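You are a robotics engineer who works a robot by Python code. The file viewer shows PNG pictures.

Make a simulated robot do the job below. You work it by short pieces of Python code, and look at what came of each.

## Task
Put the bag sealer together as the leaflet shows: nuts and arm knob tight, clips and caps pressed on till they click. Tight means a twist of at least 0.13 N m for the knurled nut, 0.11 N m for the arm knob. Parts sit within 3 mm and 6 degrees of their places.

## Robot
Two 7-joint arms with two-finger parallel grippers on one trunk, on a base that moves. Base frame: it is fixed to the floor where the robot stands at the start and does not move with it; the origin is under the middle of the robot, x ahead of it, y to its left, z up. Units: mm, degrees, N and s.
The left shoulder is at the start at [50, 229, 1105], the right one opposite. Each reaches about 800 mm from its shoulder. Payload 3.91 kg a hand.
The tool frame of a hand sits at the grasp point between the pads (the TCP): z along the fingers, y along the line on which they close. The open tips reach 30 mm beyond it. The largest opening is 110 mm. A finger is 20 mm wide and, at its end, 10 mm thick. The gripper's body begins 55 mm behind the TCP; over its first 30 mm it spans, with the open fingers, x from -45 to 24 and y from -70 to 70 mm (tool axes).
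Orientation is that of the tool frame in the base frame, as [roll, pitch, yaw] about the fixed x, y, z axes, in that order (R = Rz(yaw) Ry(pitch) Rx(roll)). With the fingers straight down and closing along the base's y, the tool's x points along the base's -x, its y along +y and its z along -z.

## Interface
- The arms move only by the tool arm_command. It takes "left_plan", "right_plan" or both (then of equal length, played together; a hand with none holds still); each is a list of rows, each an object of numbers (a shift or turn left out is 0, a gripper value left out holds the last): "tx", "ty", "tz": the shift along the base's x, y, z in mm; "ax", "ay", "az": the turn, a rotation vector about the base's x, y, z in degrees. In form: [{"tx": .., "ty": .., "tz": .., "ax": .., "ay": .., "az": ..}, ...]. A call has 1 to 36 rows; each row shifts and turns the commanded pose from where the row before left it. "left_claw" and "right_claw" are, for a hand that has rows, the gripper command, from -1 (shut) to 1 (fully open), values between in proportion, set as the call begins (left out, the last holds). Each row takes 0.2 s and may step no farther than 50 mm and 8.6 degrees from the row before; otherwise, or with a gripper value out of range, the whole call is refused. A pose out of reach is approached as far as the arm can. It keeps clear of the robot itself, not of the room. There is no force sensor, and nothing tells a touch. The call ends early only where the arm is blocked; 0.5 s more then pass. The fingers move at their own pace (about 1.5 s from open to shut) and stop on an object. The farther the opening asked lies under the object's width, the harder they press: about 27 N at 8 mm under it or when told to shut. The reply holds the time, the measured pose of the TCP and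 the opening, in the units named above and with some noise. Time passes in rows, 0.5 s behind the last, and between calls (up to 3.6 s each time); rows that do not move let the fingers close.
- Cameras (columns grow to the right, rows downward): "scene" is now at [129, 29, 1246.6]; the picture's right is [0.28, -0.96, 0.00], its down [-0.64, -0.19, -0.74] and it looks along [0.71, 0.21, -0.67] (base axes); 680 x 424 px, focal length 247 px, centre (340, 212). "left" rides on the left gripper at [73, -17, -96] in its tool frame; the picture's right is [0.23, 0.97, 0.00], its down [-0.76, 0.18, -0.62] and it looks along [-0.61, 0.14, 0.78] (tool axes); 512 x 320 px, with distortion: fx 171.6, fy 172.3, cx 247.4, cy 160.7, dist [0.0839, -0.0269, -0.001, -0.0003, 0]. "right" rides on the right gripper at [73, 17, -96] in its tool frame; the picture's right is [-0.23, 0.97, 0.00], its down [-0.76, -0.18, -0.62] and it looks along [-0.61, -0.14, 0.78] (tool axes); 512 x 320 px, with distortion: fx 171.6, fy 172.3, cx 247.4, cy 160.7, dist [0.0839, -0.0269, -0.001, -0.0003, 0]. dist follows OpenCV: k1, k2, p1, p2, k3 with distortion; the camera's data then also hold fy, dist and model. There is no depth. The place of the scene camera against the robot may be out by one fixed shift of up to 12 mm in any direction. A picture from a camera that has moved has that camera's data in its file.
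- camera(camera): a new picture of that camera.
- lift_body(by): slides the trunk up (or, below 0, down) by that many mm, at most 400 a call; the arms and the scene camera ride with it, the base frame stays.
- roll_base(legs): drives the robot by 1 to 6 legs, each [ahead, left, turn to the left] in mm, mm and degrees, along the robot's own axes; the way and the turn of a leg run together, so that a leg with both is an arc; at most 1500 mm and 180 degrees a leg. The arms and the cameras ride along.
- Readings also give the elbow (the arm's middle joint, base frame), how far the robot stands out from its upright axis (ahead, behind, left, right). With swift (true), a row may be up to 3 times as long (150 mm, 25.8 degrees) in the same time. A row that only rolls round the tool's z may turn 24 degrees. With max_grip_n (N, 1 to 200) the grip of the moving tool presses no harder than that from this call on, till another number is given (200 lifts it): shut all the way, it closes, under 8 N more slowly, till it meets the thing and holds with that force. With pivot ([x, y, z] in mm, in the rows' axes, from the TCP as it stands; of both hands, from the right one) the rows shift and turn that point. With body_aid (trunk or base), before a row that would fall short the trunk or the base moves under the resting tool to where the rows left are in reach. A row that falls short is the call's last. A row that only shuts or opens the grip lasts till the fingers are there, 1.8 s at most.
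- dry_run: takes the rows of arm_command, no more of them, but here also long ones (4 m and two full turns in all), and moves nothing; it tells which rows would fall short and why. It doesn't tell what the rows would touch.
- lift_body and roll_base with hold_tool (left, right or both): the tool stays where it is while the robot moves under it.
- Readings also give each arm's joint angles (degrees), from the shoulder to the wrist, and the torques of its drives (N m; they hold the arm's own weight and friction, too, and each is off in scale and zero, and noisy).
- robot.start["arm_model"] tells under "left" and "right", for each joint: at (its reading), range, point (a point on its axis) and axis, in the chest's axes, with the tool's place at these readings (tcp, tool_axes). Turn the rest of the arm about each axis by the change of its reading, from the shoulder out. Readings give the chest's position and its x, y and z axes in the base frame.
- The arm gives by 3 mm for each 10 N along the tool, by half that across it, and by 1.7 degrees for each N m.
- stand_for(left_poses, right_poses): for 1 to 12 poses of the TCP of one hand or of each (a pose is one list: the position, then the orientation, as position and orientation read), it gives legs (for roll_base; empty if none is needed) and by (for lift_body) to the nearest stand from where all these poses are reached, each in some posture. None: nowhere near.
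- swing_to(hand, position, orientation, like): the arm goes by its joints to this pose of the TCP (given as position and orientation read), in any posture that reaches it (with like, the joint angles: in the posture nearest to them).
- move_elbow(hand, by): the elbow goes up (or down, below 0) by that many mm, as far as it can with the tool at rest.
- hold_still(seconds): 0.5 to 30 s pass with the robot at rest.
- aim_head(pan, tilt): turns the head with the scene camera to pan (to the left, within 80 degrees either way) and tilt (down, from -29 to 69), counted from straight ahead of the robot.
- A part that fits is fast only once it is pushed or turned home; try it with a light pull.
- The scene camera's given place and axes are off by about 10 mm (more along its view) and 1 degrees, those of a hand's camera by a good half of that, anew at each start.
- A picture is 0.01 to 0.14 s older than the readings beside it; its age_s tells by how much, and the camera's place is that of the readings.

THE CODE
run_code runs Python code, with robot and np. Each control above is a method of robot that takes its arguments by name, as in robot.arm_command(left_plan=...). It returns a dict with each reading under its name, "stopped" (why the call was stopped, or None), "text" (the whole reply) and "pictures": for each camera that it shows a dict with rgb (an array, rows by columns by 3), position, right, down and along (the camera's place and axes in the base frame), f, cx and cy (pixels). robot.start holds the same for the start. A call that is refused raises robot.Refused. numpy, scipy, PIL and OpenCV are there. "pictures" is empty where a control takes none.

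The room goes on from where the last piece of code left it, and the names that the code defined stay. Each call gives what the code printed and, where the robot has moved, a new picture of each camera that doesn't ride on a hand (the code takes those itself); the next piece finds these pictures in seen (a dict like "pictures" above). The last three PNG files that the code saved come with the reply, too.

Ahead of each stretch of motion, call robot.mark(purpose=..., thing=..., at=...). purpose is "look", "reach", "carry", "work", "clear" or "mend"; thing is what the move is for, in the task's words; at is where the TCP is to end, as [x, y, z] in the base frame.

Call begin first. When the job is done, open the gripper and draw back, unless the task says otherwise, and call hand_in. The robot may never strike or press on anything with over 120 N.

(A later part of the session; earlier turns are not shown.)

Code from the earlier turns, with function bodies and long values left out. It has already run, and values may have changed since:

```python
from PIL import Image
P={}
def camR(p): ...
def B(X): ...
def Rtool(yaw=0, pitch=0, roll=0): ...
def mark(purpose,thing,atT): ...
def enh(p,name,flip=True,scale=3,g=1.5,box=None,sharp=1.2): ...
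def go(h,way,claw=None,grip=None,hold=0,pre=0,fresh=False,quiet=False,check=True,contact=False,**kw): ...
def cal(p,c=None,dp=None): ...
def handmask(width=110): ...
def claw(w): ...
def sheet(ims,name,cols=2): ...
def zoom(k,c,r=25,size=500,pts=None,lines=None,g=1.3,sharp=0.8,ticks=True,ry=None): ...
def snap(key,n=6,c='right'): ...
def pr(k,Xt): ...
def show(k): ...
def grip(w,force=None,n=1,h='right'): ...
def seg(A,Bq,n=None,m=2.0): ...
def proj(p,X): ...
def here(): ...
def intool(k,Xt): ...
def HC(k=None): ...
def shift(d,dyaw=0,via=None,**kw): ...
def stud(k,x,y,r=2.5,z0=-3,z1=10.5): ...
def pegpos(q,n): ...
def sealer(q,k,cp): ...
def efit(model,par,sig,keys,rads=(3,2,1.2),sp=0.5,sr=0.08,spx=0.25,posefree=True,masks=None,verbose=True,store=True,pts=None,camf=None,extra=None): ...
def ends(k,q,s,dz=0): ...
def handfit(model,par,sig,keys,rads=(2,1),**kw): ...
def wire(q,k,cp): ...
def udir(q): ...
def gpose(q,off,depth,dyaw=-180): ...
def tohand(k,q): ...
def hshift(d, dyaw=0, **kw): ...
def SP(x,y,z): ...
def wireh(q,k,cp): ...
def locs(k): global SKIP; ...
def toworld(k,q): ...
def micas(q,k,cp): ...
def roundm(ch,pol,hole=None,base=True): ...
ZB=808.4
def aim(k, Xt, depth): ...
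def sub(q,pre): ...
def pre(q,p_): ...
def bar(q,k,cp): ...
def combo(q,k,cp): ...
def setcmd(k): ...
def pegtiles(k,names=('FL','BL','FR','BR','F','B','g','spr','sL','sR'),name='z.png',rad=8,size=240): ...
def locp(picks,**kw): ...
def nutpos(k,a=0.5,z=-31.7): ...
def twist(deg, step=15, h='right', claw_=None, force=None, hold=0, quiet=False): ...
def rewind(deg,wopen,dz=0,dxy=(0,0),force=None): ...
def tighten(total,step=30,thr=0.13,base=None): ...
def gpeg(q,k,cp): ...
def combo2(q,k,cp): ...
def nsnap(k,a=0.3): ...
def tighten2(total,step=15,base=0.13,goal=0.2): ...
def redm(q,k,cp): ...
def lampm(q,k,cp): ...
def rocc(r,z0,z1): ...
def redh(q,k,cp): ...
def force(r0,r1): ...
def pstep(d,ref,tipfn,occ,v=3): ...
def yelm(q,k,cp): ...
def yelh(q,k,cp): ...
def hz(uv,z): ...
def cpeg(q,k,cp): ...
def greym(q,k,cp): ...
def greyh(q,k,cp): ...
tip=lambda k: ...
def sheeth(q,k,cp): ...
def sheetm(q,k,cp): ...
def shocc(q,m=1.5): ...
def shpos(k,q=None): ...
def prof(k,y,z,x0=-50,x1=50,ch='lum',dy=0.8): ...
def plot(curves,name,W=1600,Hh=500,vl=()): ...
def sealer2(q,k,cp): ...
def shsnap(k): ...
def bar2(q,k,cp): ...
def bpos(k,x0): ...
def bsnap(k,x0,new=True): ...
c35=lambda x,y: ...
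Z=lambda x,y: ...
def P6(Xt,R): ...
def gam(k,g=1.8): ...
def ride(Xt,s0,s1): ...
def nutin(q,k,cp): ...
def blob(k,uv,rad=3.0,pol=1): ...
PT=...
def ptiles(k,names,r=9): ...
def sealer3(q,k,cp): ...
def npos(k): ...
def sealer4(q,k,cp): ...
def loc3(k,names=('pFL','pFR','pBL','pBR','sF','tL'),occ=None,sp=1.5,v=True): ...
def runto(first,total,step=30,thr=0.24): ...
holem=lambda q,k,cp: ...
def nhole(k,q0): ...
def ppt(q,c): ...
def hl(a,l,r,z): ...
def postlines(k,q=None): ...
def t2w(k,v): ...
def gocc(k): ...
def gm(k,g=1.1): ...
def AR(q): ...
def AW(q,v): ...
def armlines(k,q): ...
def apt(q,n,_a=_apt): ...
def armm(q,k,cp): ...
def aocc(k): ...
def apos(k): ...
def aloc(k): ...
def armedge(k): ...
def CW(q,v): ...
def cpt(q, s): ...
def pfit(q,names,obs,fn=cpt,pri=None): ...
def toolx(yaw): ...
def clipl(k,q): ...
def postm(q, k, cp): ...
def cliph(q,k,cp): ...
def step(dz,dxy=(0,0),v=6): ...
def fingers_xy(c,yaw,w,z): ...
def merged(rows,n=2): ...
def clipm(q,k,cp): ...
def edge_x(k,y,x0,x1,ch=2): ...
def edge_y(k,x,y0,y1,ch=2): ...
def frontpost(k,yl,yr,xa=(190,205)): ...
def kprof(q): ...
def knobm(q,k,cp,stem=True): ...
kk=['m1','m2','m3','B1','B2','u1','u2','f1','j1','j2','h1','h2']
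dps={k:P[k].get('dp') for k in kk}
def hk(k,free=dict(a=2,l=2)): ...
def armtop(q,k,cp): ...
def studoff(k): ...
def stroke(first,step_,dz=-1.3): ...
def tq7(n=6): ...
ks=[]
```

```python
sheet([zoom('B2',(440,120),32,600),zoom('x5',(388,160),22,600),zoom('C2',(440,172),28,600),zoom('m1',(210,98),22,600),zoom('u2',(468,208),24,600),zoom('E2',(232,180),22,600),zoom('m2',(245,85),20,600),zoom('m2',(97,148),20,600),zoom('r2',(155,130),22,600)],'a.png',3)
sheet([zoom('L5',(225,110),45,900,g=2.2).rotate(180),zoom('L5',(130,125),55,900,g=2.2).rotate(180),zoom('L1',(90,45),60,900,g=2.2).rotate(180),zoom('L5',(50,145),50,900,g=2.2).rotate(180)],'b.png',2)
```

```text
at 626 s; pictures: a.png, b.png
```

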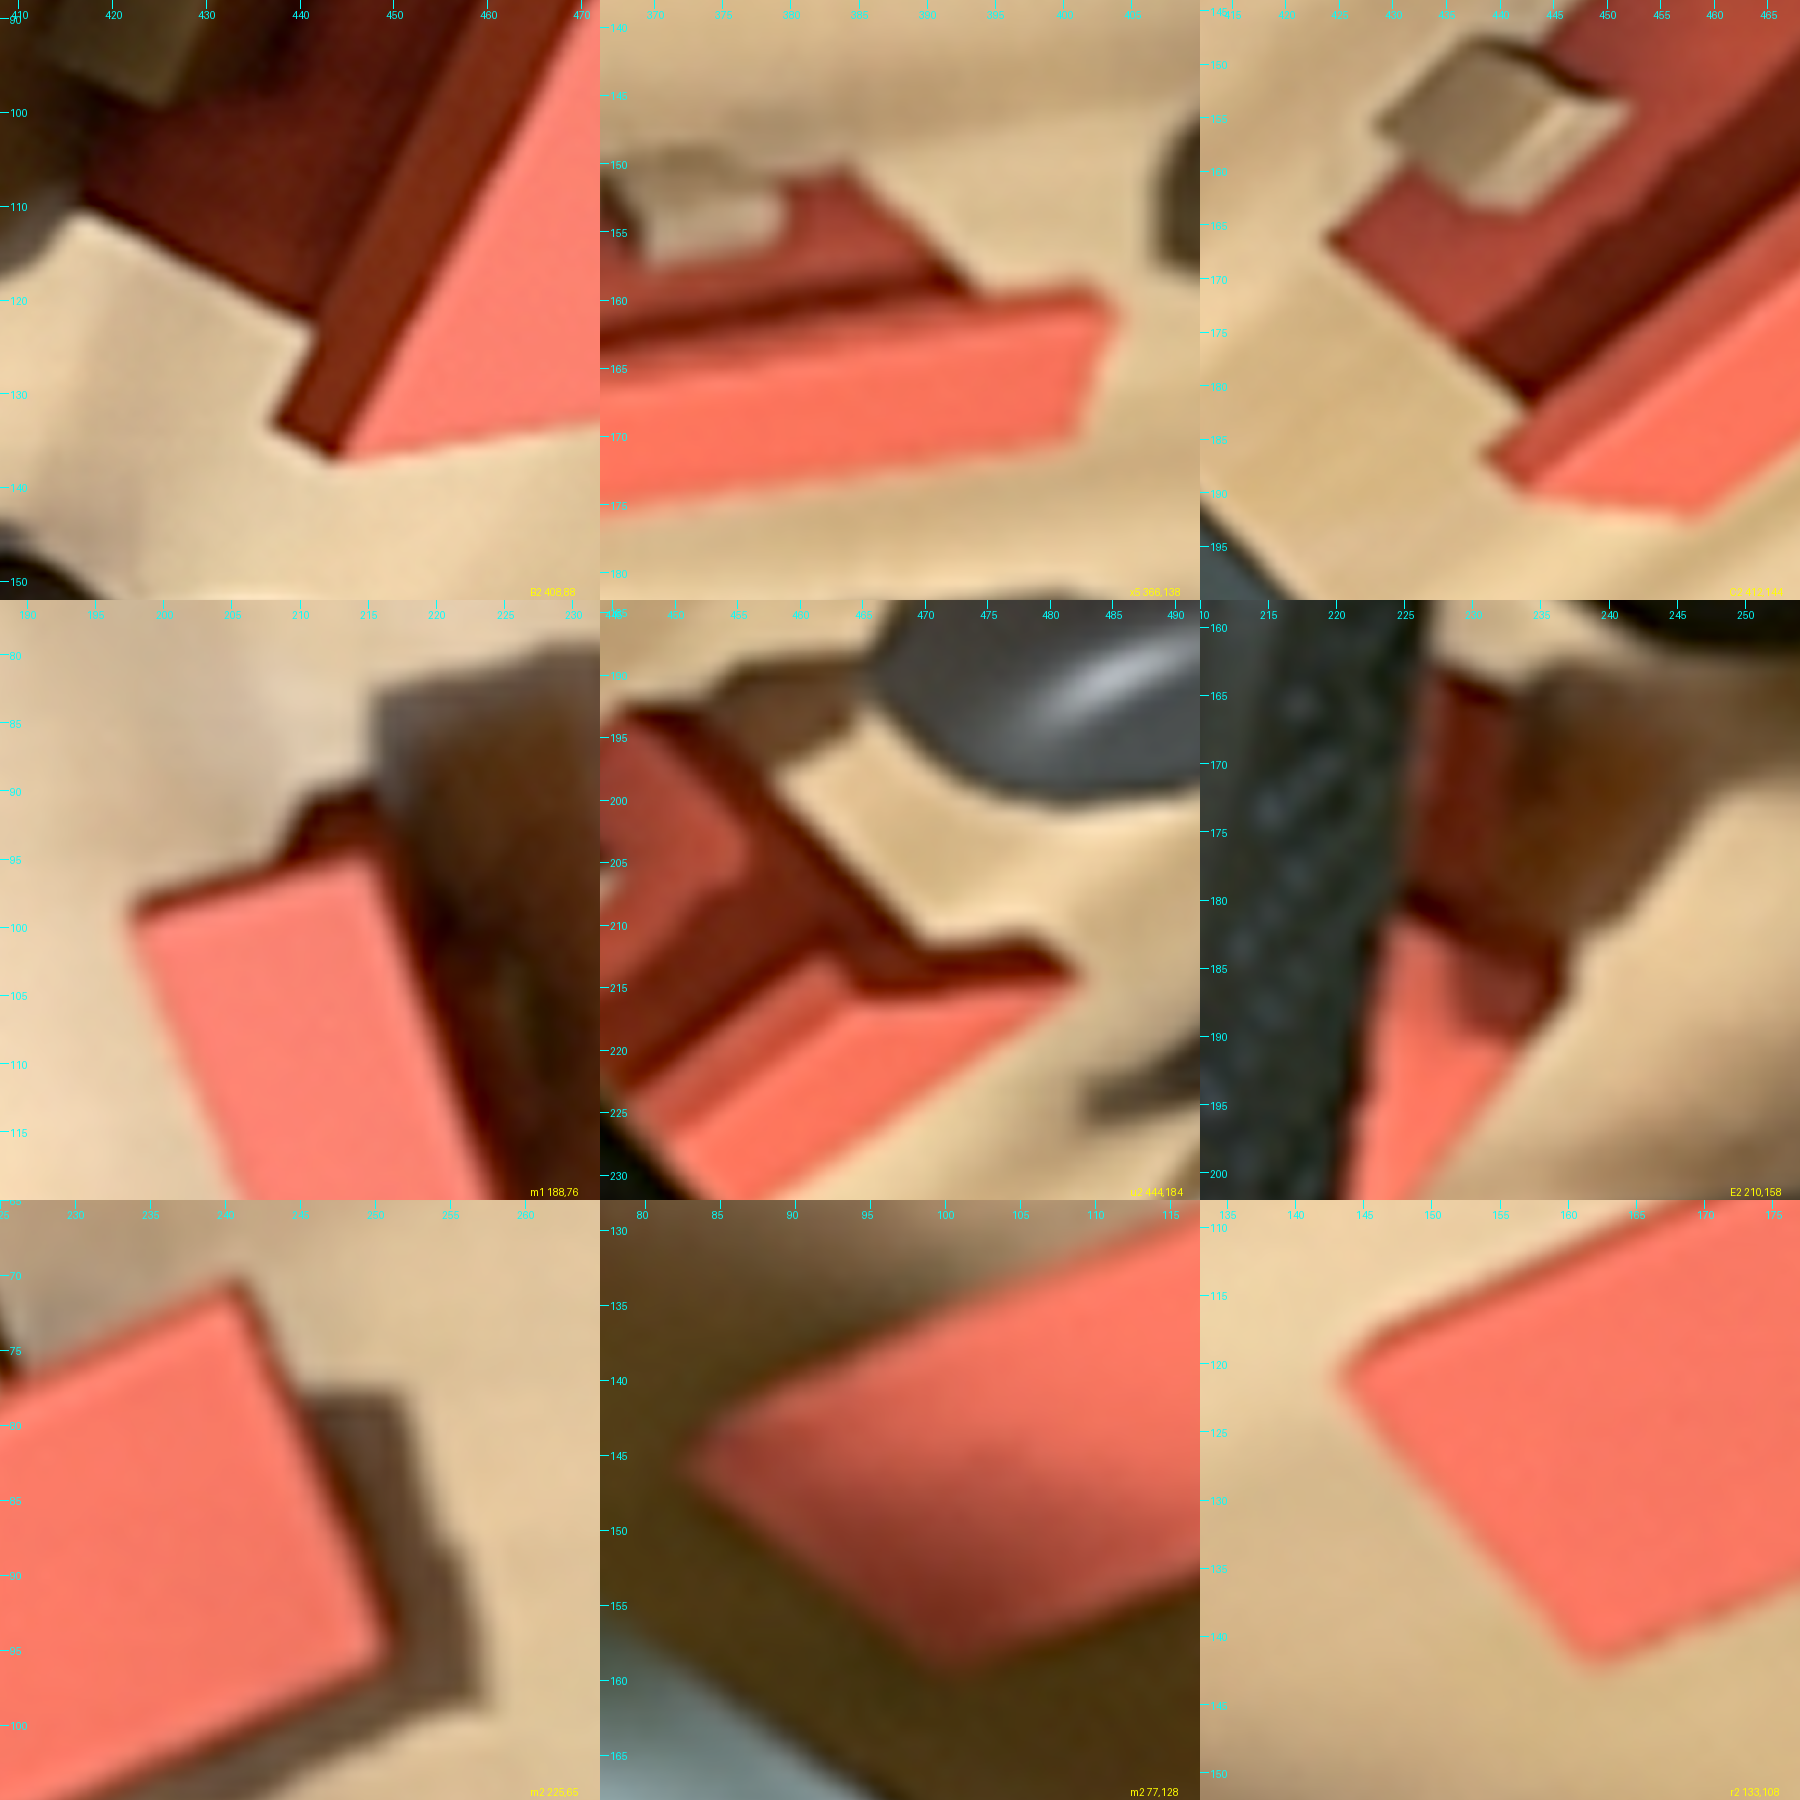

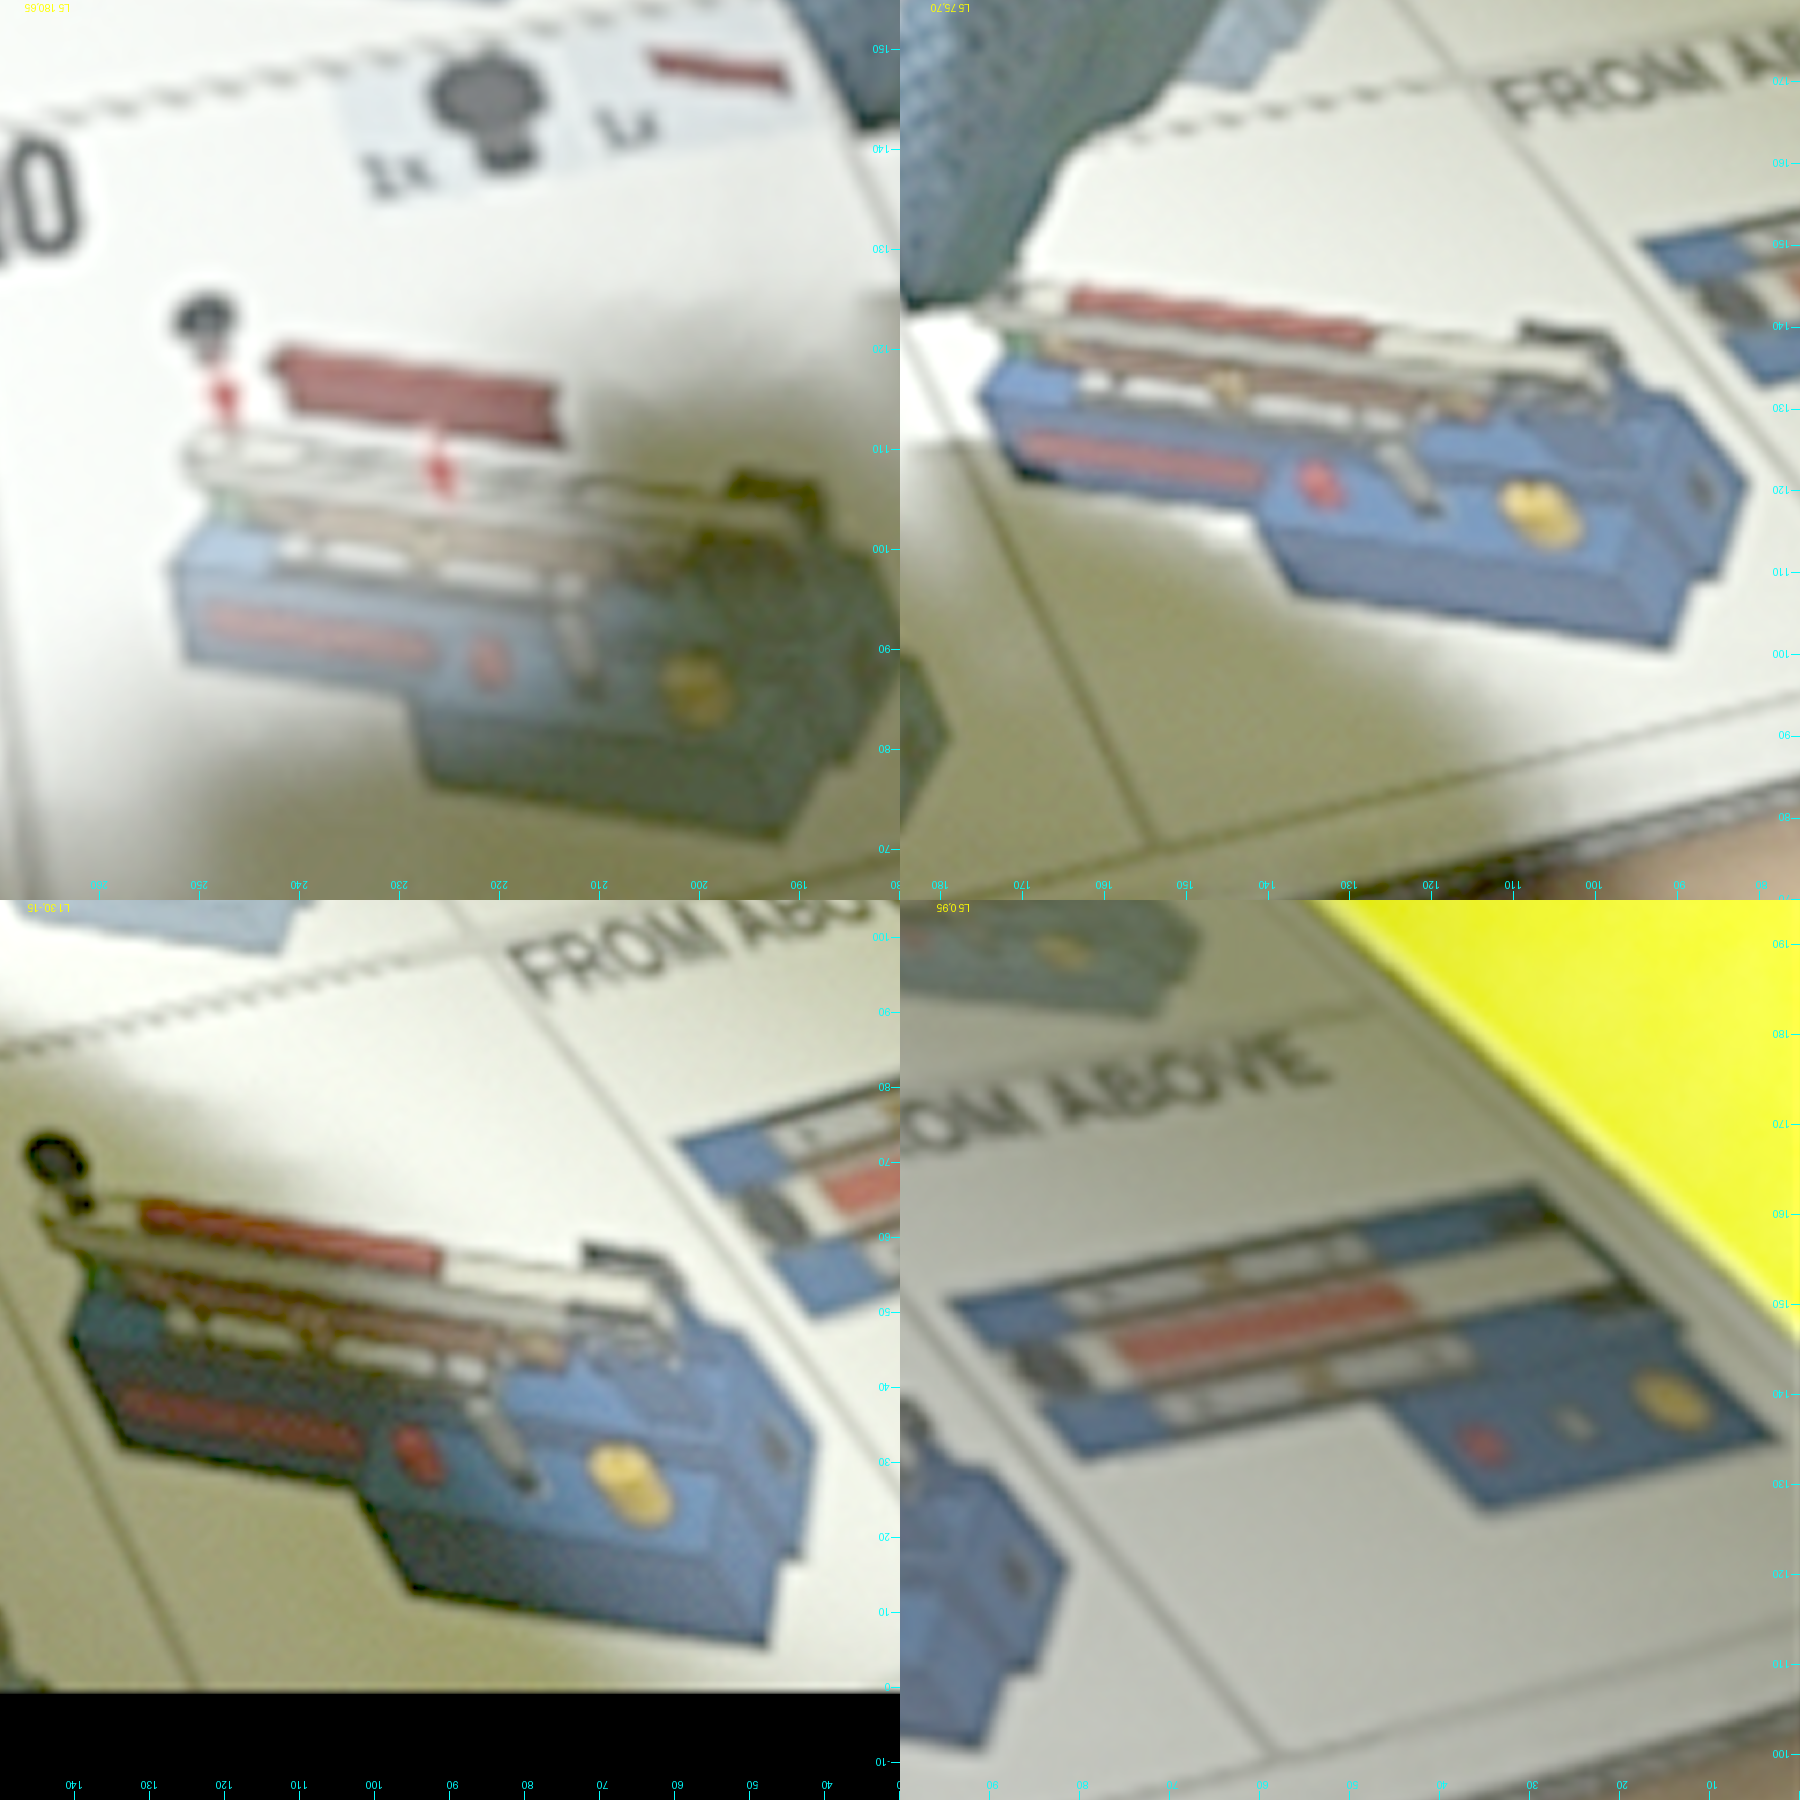

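```python
def hpt(q,s):
    e=1 if s[0]=='+' else -1; sd=1 if s[1]=='+' else -1
    if s[2] in 'tu': return CW(q,[e*q['L']/2,sd*q['W']/2,0 if s[2]=='t' else -q['t']])
    return CW(q,[e*q['Lb']/2,sd*q['tb']/2,-q['H'] if s[2]=='b' else -q['t']])
oh=[('B2','+-b',(416.5,110)),('B2','+-u',(437,133.5)),('B2','+-t',(443.7,137.5)),('x5','++b',(384.2,149.8)),('x5','++u',(401.7,158.5)),('x5','++t',(404.3,161.2)),('x5','+-t',(401,170.3)),
('C2','-+b',(423.3,166.3)),('C2','-+u',(437.8,186.5)),('C2','-+t',(442.3,190)),('C2','--t',(458.7,192.7)),('m1','++t',(197.5,99.8)),('m1','+-t',(215.3,94.7)),('m1','++b',(210.5,90.5)),('m1','+-b',(215,89.3)),
('u2','++b',(445.5,192.8)),('u2','+-b',(451.8,192.6)),('u2','++u',(462.3,212)),('u2','++t',(465,216)),('u2','+-t',(482.7,214.3)),('u2','+-u',(478.3,210.3)),
('m2','++t',(241,70.5)),('m2','+-t',(251.3,96)),('m2','-+t',(82.5,145.8)),('m2','--t',(100.5,159.5)),('r2','-+t',(143,121)),('r2','--t',(162,142.5))]
for k in kk:
    if dps[k] is None: P[k].pop('dp',None)
    else: P[k]['dp']=dps[k]
HQ=dict(a=742,l=-91,z=838,yaw=90,rol=0,pit=0,L=152,W=18,t=4,Lb=150,tb=6,H=30)
pts=[(k,(lambda q,s=s:[hpt(q,s)]),np.array(uv),0.4) for k,s,uv in oh]
ksH=sorted(set(k for k,_,_ in oh))
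def nomodel(q,k,cp): return [(seg([0,0,0],[10,0,0],2),'r',0)]
HQ=efit(nomodel,HQ,dict(a=10,l=10,z=10,yaw=5,rol=5,L=10,W=5,t=3,Lb=10,tb=3,H=10),ksH,rads=(1,1),pts=pts,sp=0.8,store=False,extra=lambda q:[(q['z']-q['H']-ZB)/0.5])
```

```text
a=741.10(0.40) l=-91.96(0.42) z=841.65(0.37) yaw=90.47(0.15) rol=-0.10(0.34) L=154.90(0.70) W=17.30(0.20) t=5.02(0.22) Lb=148.16(0.80) tb=6.28(0.46) H=32.64(0.28)
  B2 0 med 0.00 in 0.00 [ 0.5   0.05 -0.45 -0.   -0.02 -0.  ]
  C2 0 med 0.00 in 0.00 [ 0.21 -0.01  0.05  0.   -0.01 -0.  ]
  m1 0 med 0.00 in 0.00 [ 0.01  0.29 -0.03  0.01 -0.   -0.  ]
  m2 0 med 0.00 in 0.00 [ 0.36 -0.06 -0.2   0.   -0.01 -0.01]
  r2 0 med 0.00 in 0.00 [ 0.27  0.06 -0.03  0.   -0.    0.  ]
  u2 0 med 0.00 in 0.00 [-0.8  -0.5  -0.75  0.01  0.06 -0.04]
  x5 0 med 0.00 in 0.00 [-0.55  0.19 -0.16  0.    0.02  0.02]
  pts -0.1,-0.2 -0.0,0.0 0.0,0.1 0.2,0.3 0.0,-0.2 0.2,-0.5 -0.4,0.1 0.3,0.1 0.1,-0.1 -0.0,0.3 -0.3,-0.3 -0.1,-0.2 0.1,0.5 -0.1,0.0 1.0,-0.2 -0.1,-0.2 -0.5,-0.7 -1.1,0.3 0.0,0.4 0.1,-0.0 0.5,-0.1 0.3,1.6 -0.4,-0.1 0.0,-0.2 -0.0,0.2 0.0,0.2 -0.0,-0.1
at 626 s; pictures: none, as the robot has not moved
```

```python
h=here()
mark('clear','arm knob',h+[0,0,40])
go('right',[(B(h+[0,0,42]),None,22)],claw=claw(44),pre=2,contact=True)
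snap('Ed',8); show('Ed')
GH=np.array([HQ['a'],HQ['l'],0])
mark('reach','red handle',GH+[0,0,867.5])
way=[(B([625,-215,965]),Rtool(-125)),(B([662,-160,905]),Rtool(-103)),(B(GH+[3,-1,892]),Rtool(-89.3)),(B(GH+[3,-1,880]),Rtool(-89.3),14)]
go('right',way,w=7,blend=12,hold=1,claw=claw(30))
snap('F1',8); show('F1'); enh(P['F1'],'a.png',False,3); enh(P['Ed'],'c.png',False,3)
def hlines(k,q,cam=None):
    f=(lambda X:pr(k,X)) if cam is None else (lambda X:proj(cam,B(np.array(X))))
    dense=lambda ss:np.concatenate([np.linspace(hpt(q,a),hpt(q,b),10) for a,b in zip(ss[:-1],ss[1:])])
    return [f(dense(['++t','+-t','--t','-+t','++t']))]
zoom('F1',(240,100),100,1000,lines=hlines('F1',HQ)).save('b.png')
```

```text
rows 6 err T [-3.18  0.82  2.21] rot [-0.17 -0.32 -0.3 ]
right T [ 584.51 -270.92  976.7 ] zdir [ 0.01 -0.   -1.  ] yaw -152.3 w 44.1 q [86.6, 124.6, -75.9, 130.0, -81.6, 97.3, 22.4]
t 628.2 base [112.07 -52.57] 44.0 chest z 1111.7 stopped None
Ed TCP [ 584.19 -271.16  976.87] zdir [  0.4   -0.08 -57.3 ] yaw -152.33 w 44.1 ('cmd-diff', array([-3.5 ,  0.58,  2.38]))
rows 13 err T [-2.63  0.38  2.5 ] rot [ 0.1  0.1 -0.3]
right T [741.47 -92.58 882.5 ] zdir [-0.  0. -1.] yaw -89.6 w 30.2 q [77.6, 77.9, -81.6, 94.3, -92.9, 86.4, -30.1]
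t 631.0 base [112.07 -52.57] 44.0 chest z 1107.0 stopped None
F1 TCP [740.68 -91.78 881.9 ] zdir [ -0.04   0.07 -57.3 ] yaw -89.58 w 30.2 ('cmd-diff', array([-3.42,  1.18,  1.9 ]))
at 631 s; pictures: scene, a.png, c.png, b.png
```

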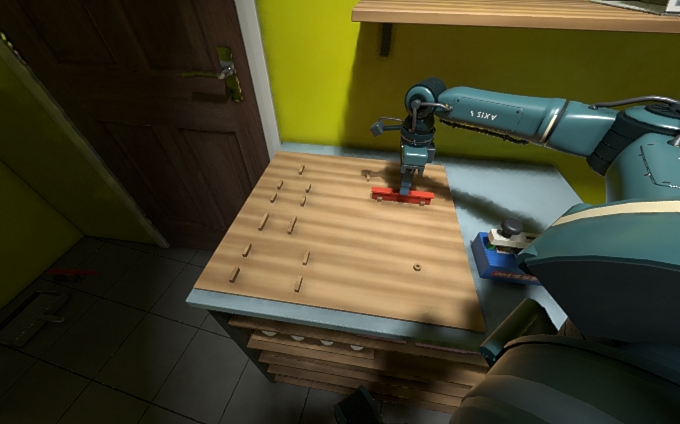

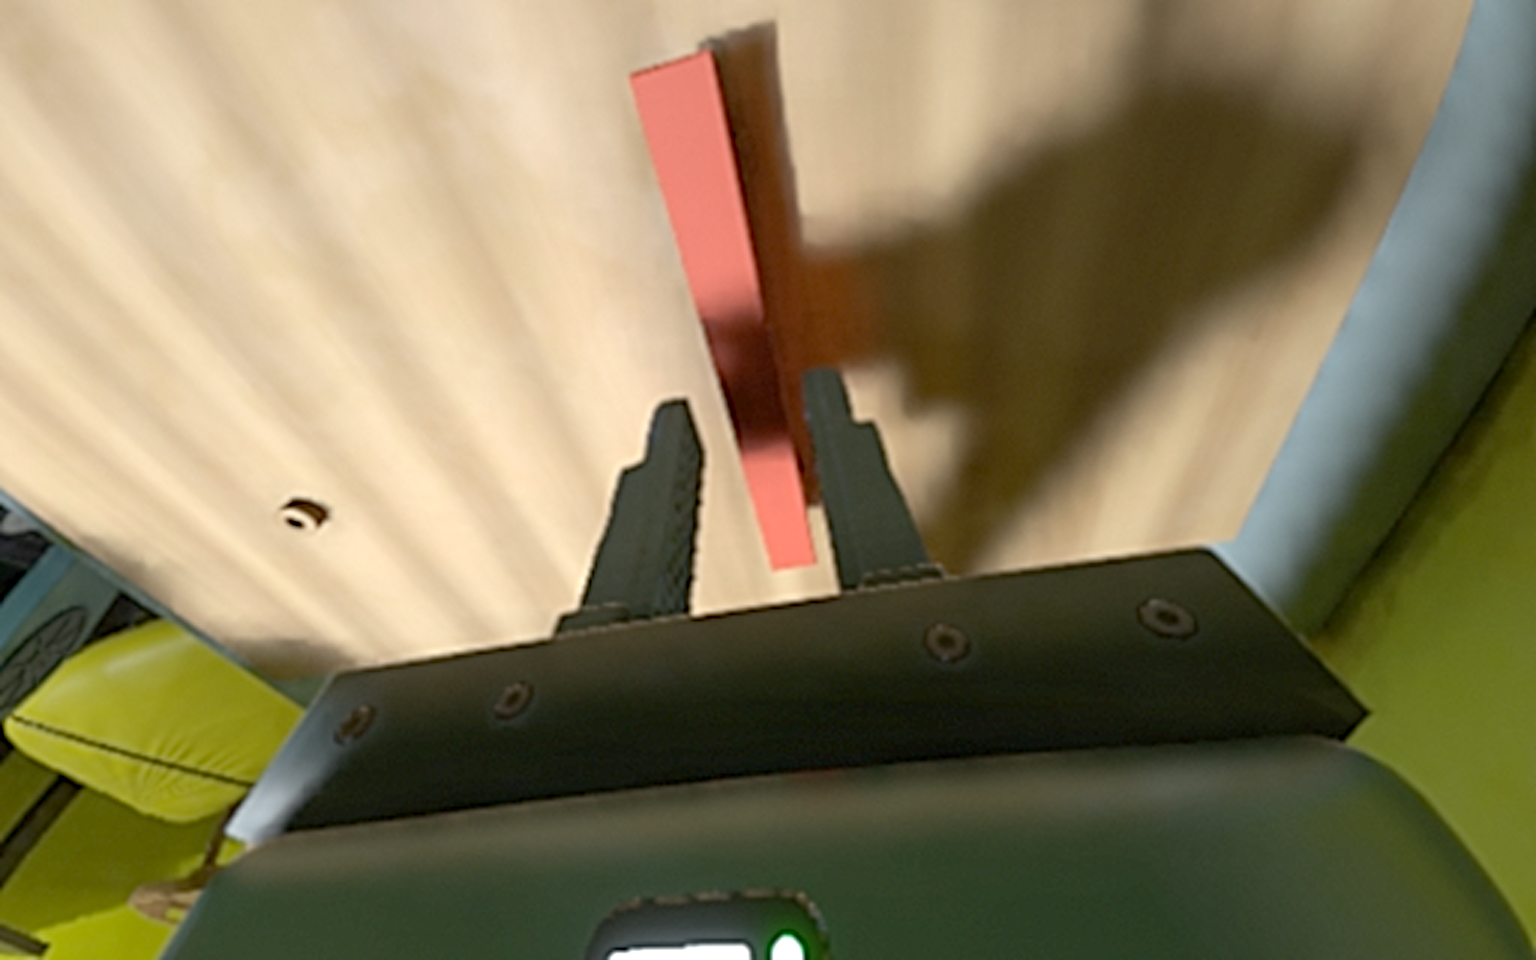

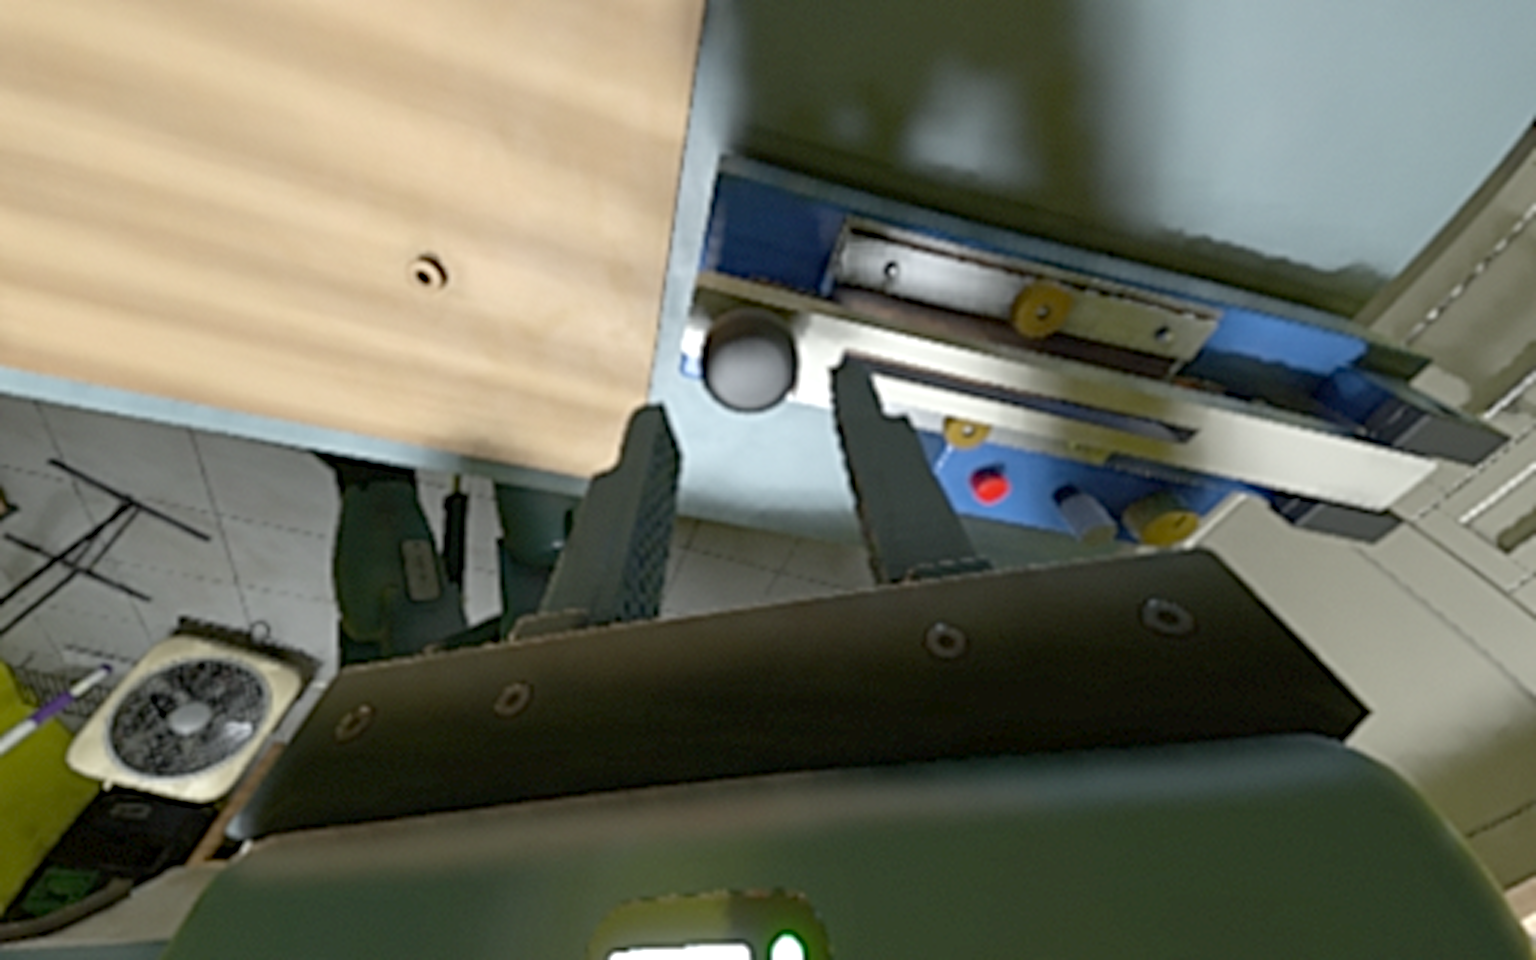

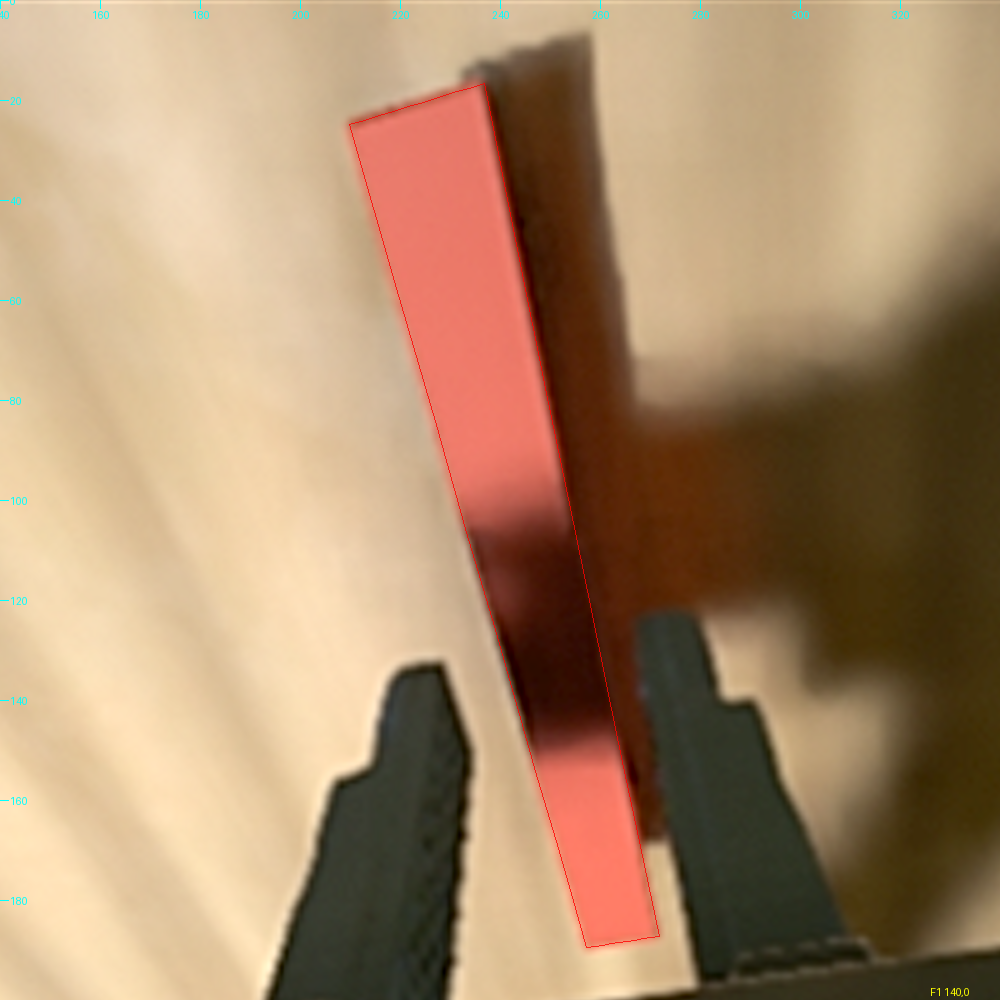

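```python
def flm(q,k,cp):
    pt=lambda s:hpt(q,s); c=P[k].get('fch',{})
    E=[(seg(pt('-+t'),pt('++t'),40,2),)+c.get('front',('g',0)),(seg(pt('--t'),pt('+-t'),40,2),)+c.get('back',('r',0)),(seg(pt('++t'),pt('+-t'),8,1.5),)+c.get('left',('g',0)),(seg(pt('-+t'),pt('--t'),8,1.5),)+c.get('right',('g',0))]
    return E
P['F1']['occ']=[]
q=efit(flm,HQ,dict(a=2,l=2,z=2,yaw=2,W=1),['F1'],posefree=False,rads=(1.5,1)); print(intool('F1',CW(q,[0,0,0])))
q_=efit(flm,dict(HQ,z=841.5),dict(a=2,l=2,L=2,yaw=2,W=1),['F1'],posefree=False,rads=(1.5,1))
HF=q
```

```text
a=740.88(0.04) l=-91.41(0.04) z=842.63(0.14) yaw=90.58(0.04) W=17.46(0.06)
  F1 92 med 0.09 in 0.93 
[ 0.32  0.23 39.27]
a=740.76(0.03) l=-92.03(0.08) yaw=90.58(0.04) L=156.17(0.16) W=17.61(0.06)
  F1 92 med 0.09 in 0.93
at 631 s; pictures: none, as the robot has not moved
```

```python
HF=dict(q_,L=155.9,z=841.8)
shift([0.1,0,-14.1],dyaw=0.1,v=10,hold=1,claw=claw(25))
snap('F2',8); show('F2'); P['F2']['occ']=[]
q2=efit(flm,HF,dict(a=2,l=2,z=2,yaw=2),['F2'],posefree=False,rads=(1.5,1)); print(intool('F2',CW(q2,[0,0,0])))
zoom('F2',(240,105),105,1000,lines=hlines('F2',q2)).save('b.png')
```

```text
rows 4 err T [-3.23  0.49  2.4 ] rot [ 0.  -0.1 -0.5]
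right T [740.97 -92.47 868.3 ] zdir [ 0.  0. -1.] yaw -89.7 w 25.1 q [76.0, 77.7, -82.3, 94.0, -93.4, 84.3, -30.1]
t 631.9 base [112.11 -52.48] 44.0 chest z 1107.0 stopped None
F2 TCP [741.11 -92.33 868.17] zdir [  0.13   0.03 -57.3 ] yaw -89.63 w 25.1 ('cmd-diff', array([-3.09,  0.62,  2.27]))
a=741.36(0.06) l=-91.89(0.04) z=841.90(0.37) yaw=90.61(0.04)
  F2 76 med 0.12 in 0.95 
[ 0.42  0.2  26.26]
at 632 s; pictures: scene, b.png
```

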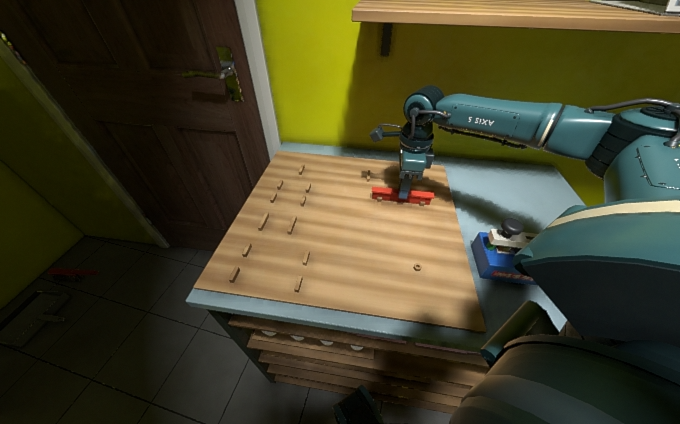

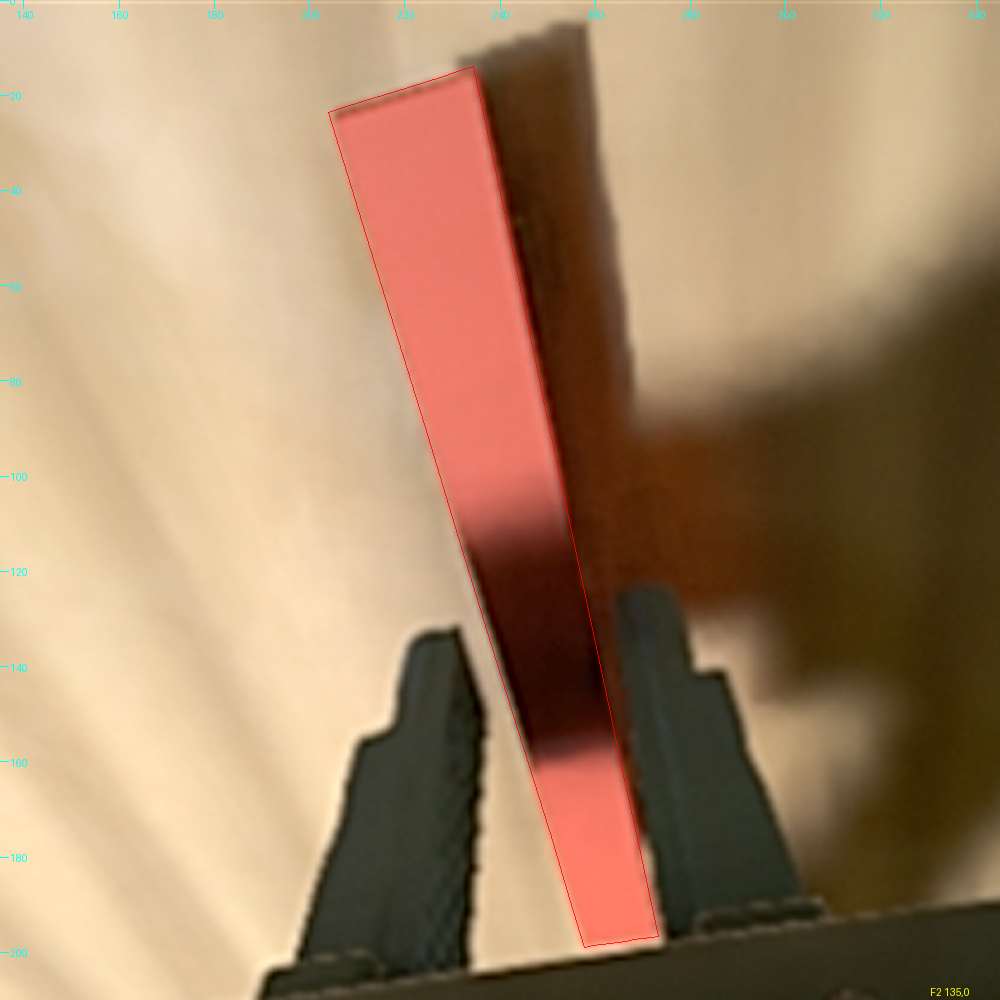

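```python
grip(0,200); snap('F3',6); show('F3')
tgt=SP(0,0,36.5+58.9+10)-np.array([-3,1.2,2]); print(tgt)
mark('carry','red handle',tgt+[0,0,-37])
shift([-2,0,32],via=[0,0,20],v=16,blend=3)
snap('F4',6); show('F4')
HH=dict(HF,a=0,l=0,z=-26.2,yaw=180,pit=0,rol=0)
def hh(k,free=dict(a=2,l=2,yaw=2)):
    return handfit(flm,HH,free,[k],rads=(2,1))
HH['yaw']=180; HH['a']=-0.4
for k in('F2','F3','F4'): qh=hh(k)
sheet([zoom(k,(240,105),105,900,lines=hlines(k,qh,HC())) for k in('F3','F4')],'b.png')
```

```text
w 17.2 t 632.7 tq [9.88, 2.6, 8.97, -0.79, 0.0, 0.06, 0.12] None
F3 TCP [741.09 -92.33 868.16] zdir [  0.12   0.04 -57.3 ] yaw -89.63 w 17.2 ('cmd-diff', array([-3.11,  0.63,  2.26]))
[ 589.72 -384.43  958.69]
rows 4 err T [-3.96  0.45  1.6 ] rot [ 0.  -0.1 -0.5]
right T [738.24 -92.51 899.5 ] zdir [ 0.  0. -1.] yaw -89.7 w 17.2 q [78.7, 78.4, -79.8, 95.1, -92.4, 89.3, -29.9]
t 634.0 base [112.11 -52.48] 44.0 chest z 1107.0 stopped None
F4 TCP [739.3  -92.65 899.31] zdir [  0.13   0.04 -57.3 ] yaw -89.66 w 17.2 ('cmd-diff', array([-2.9 ,  0.31,  1.41]))
a=-0.42(0.04) l=0.21(0.03) yaw=180.24(0.04)
  F2 76 med 0.12 in 0.95 
a=-0.39(0.04) l=-0.09(0.04) yaw=180.20(0.04)
  F3 52 med 0.07 in 0.98 
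a=-0.38(0.04) l=-0.13(0.04) yaw=180.13(0.05)
  F4 52 med 0.13 in 0.79
at 634 s; pictures: scene, b.png
```

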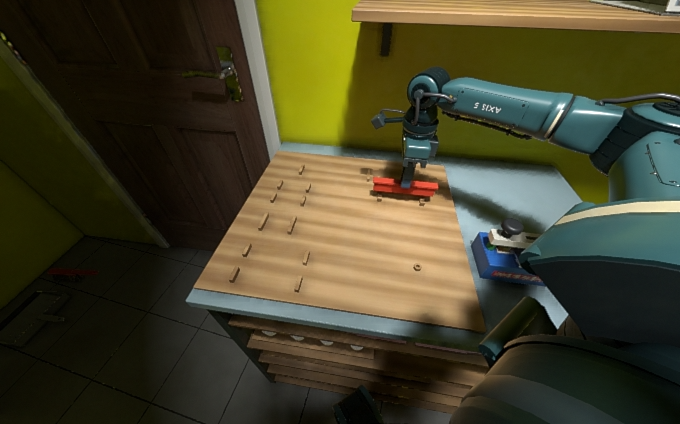

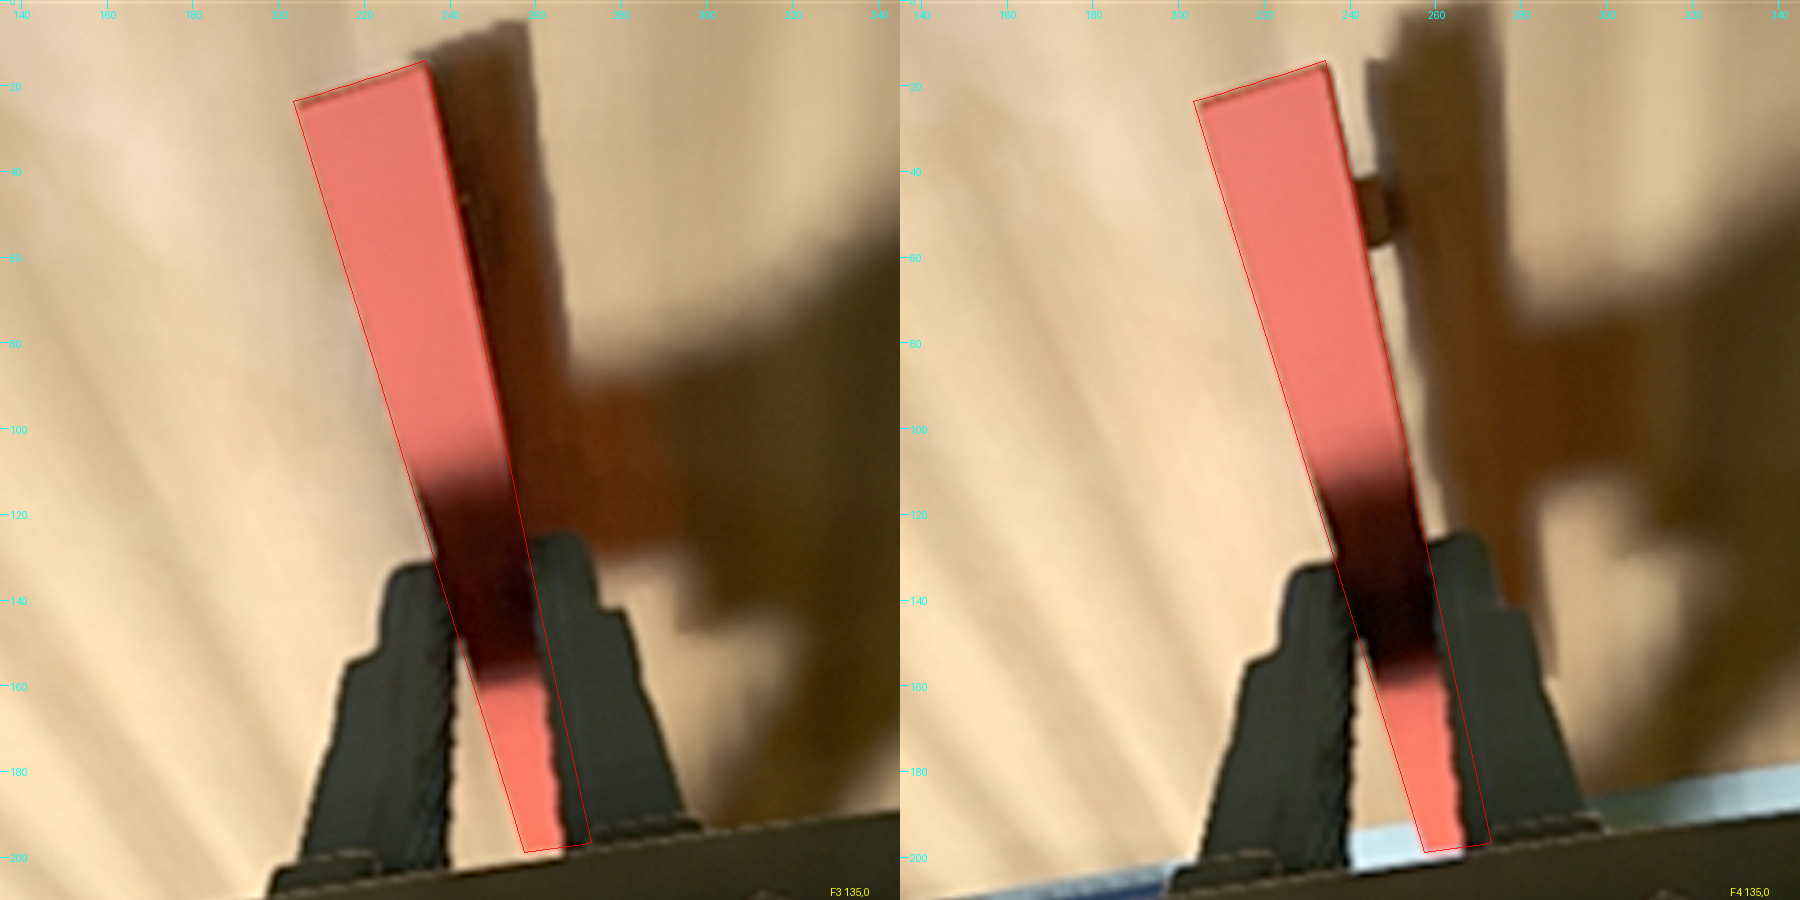

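```python
way=[(B([695,-200,903]),Rtool(-89.1)),(B([662,-335,912]),None),(B([645,-384.4,958.7]),None,25),(B(tgt+[27,0,0]),Rtool(-89.1),20)]
go('right',way,blend=10,hold=1)
snap('F5',8); show('F5'); enh(P['F5'],'a.png',False,3)
sl=[SP(x,y,36.5) for x,y in((-3.8,-75.8),(3.8,-75.8),(3.8,75.8),(-3.8,75.8))]
dense=lambda Pn:np.concatenate([np.linspace(a,b,10) for a,b in zip(Pn[:-1],Pn[1:])])
zoom('F5',(230,105),105,1100,lines=[pr('F5',dense(sl+sl[:1]))],pts=pr('F5',[SP(*PT[n]) for n in('pFL','pBL','sF','pFR','pBR')])).save('b.png')
```

```text
rows 14 err T [-3.36  0.78  1.71] rot [ 0.  -0.1 -0.6]
right T [ 613.35 -383.65  960.4 ] zdir [ 0.  0. -1.] yaw -89.7 w 17.2 q [81.6, 133.3, -78.4, 113.4, -82.6, 92.7, -65.6]
t 637.1 base [112.07 -52.57] 44.0 chest z 1101.0 stopped None
F5 TCP [ 613.36 -384.29  960.13] zdir [  0.09  -0.01 -57.3 ] yaw -89.70 w 17.2 ('cmd-diff', array([-3.36,  0.14,  1.45]))
at 637 s; pictures: scene, a.png, b.png
```

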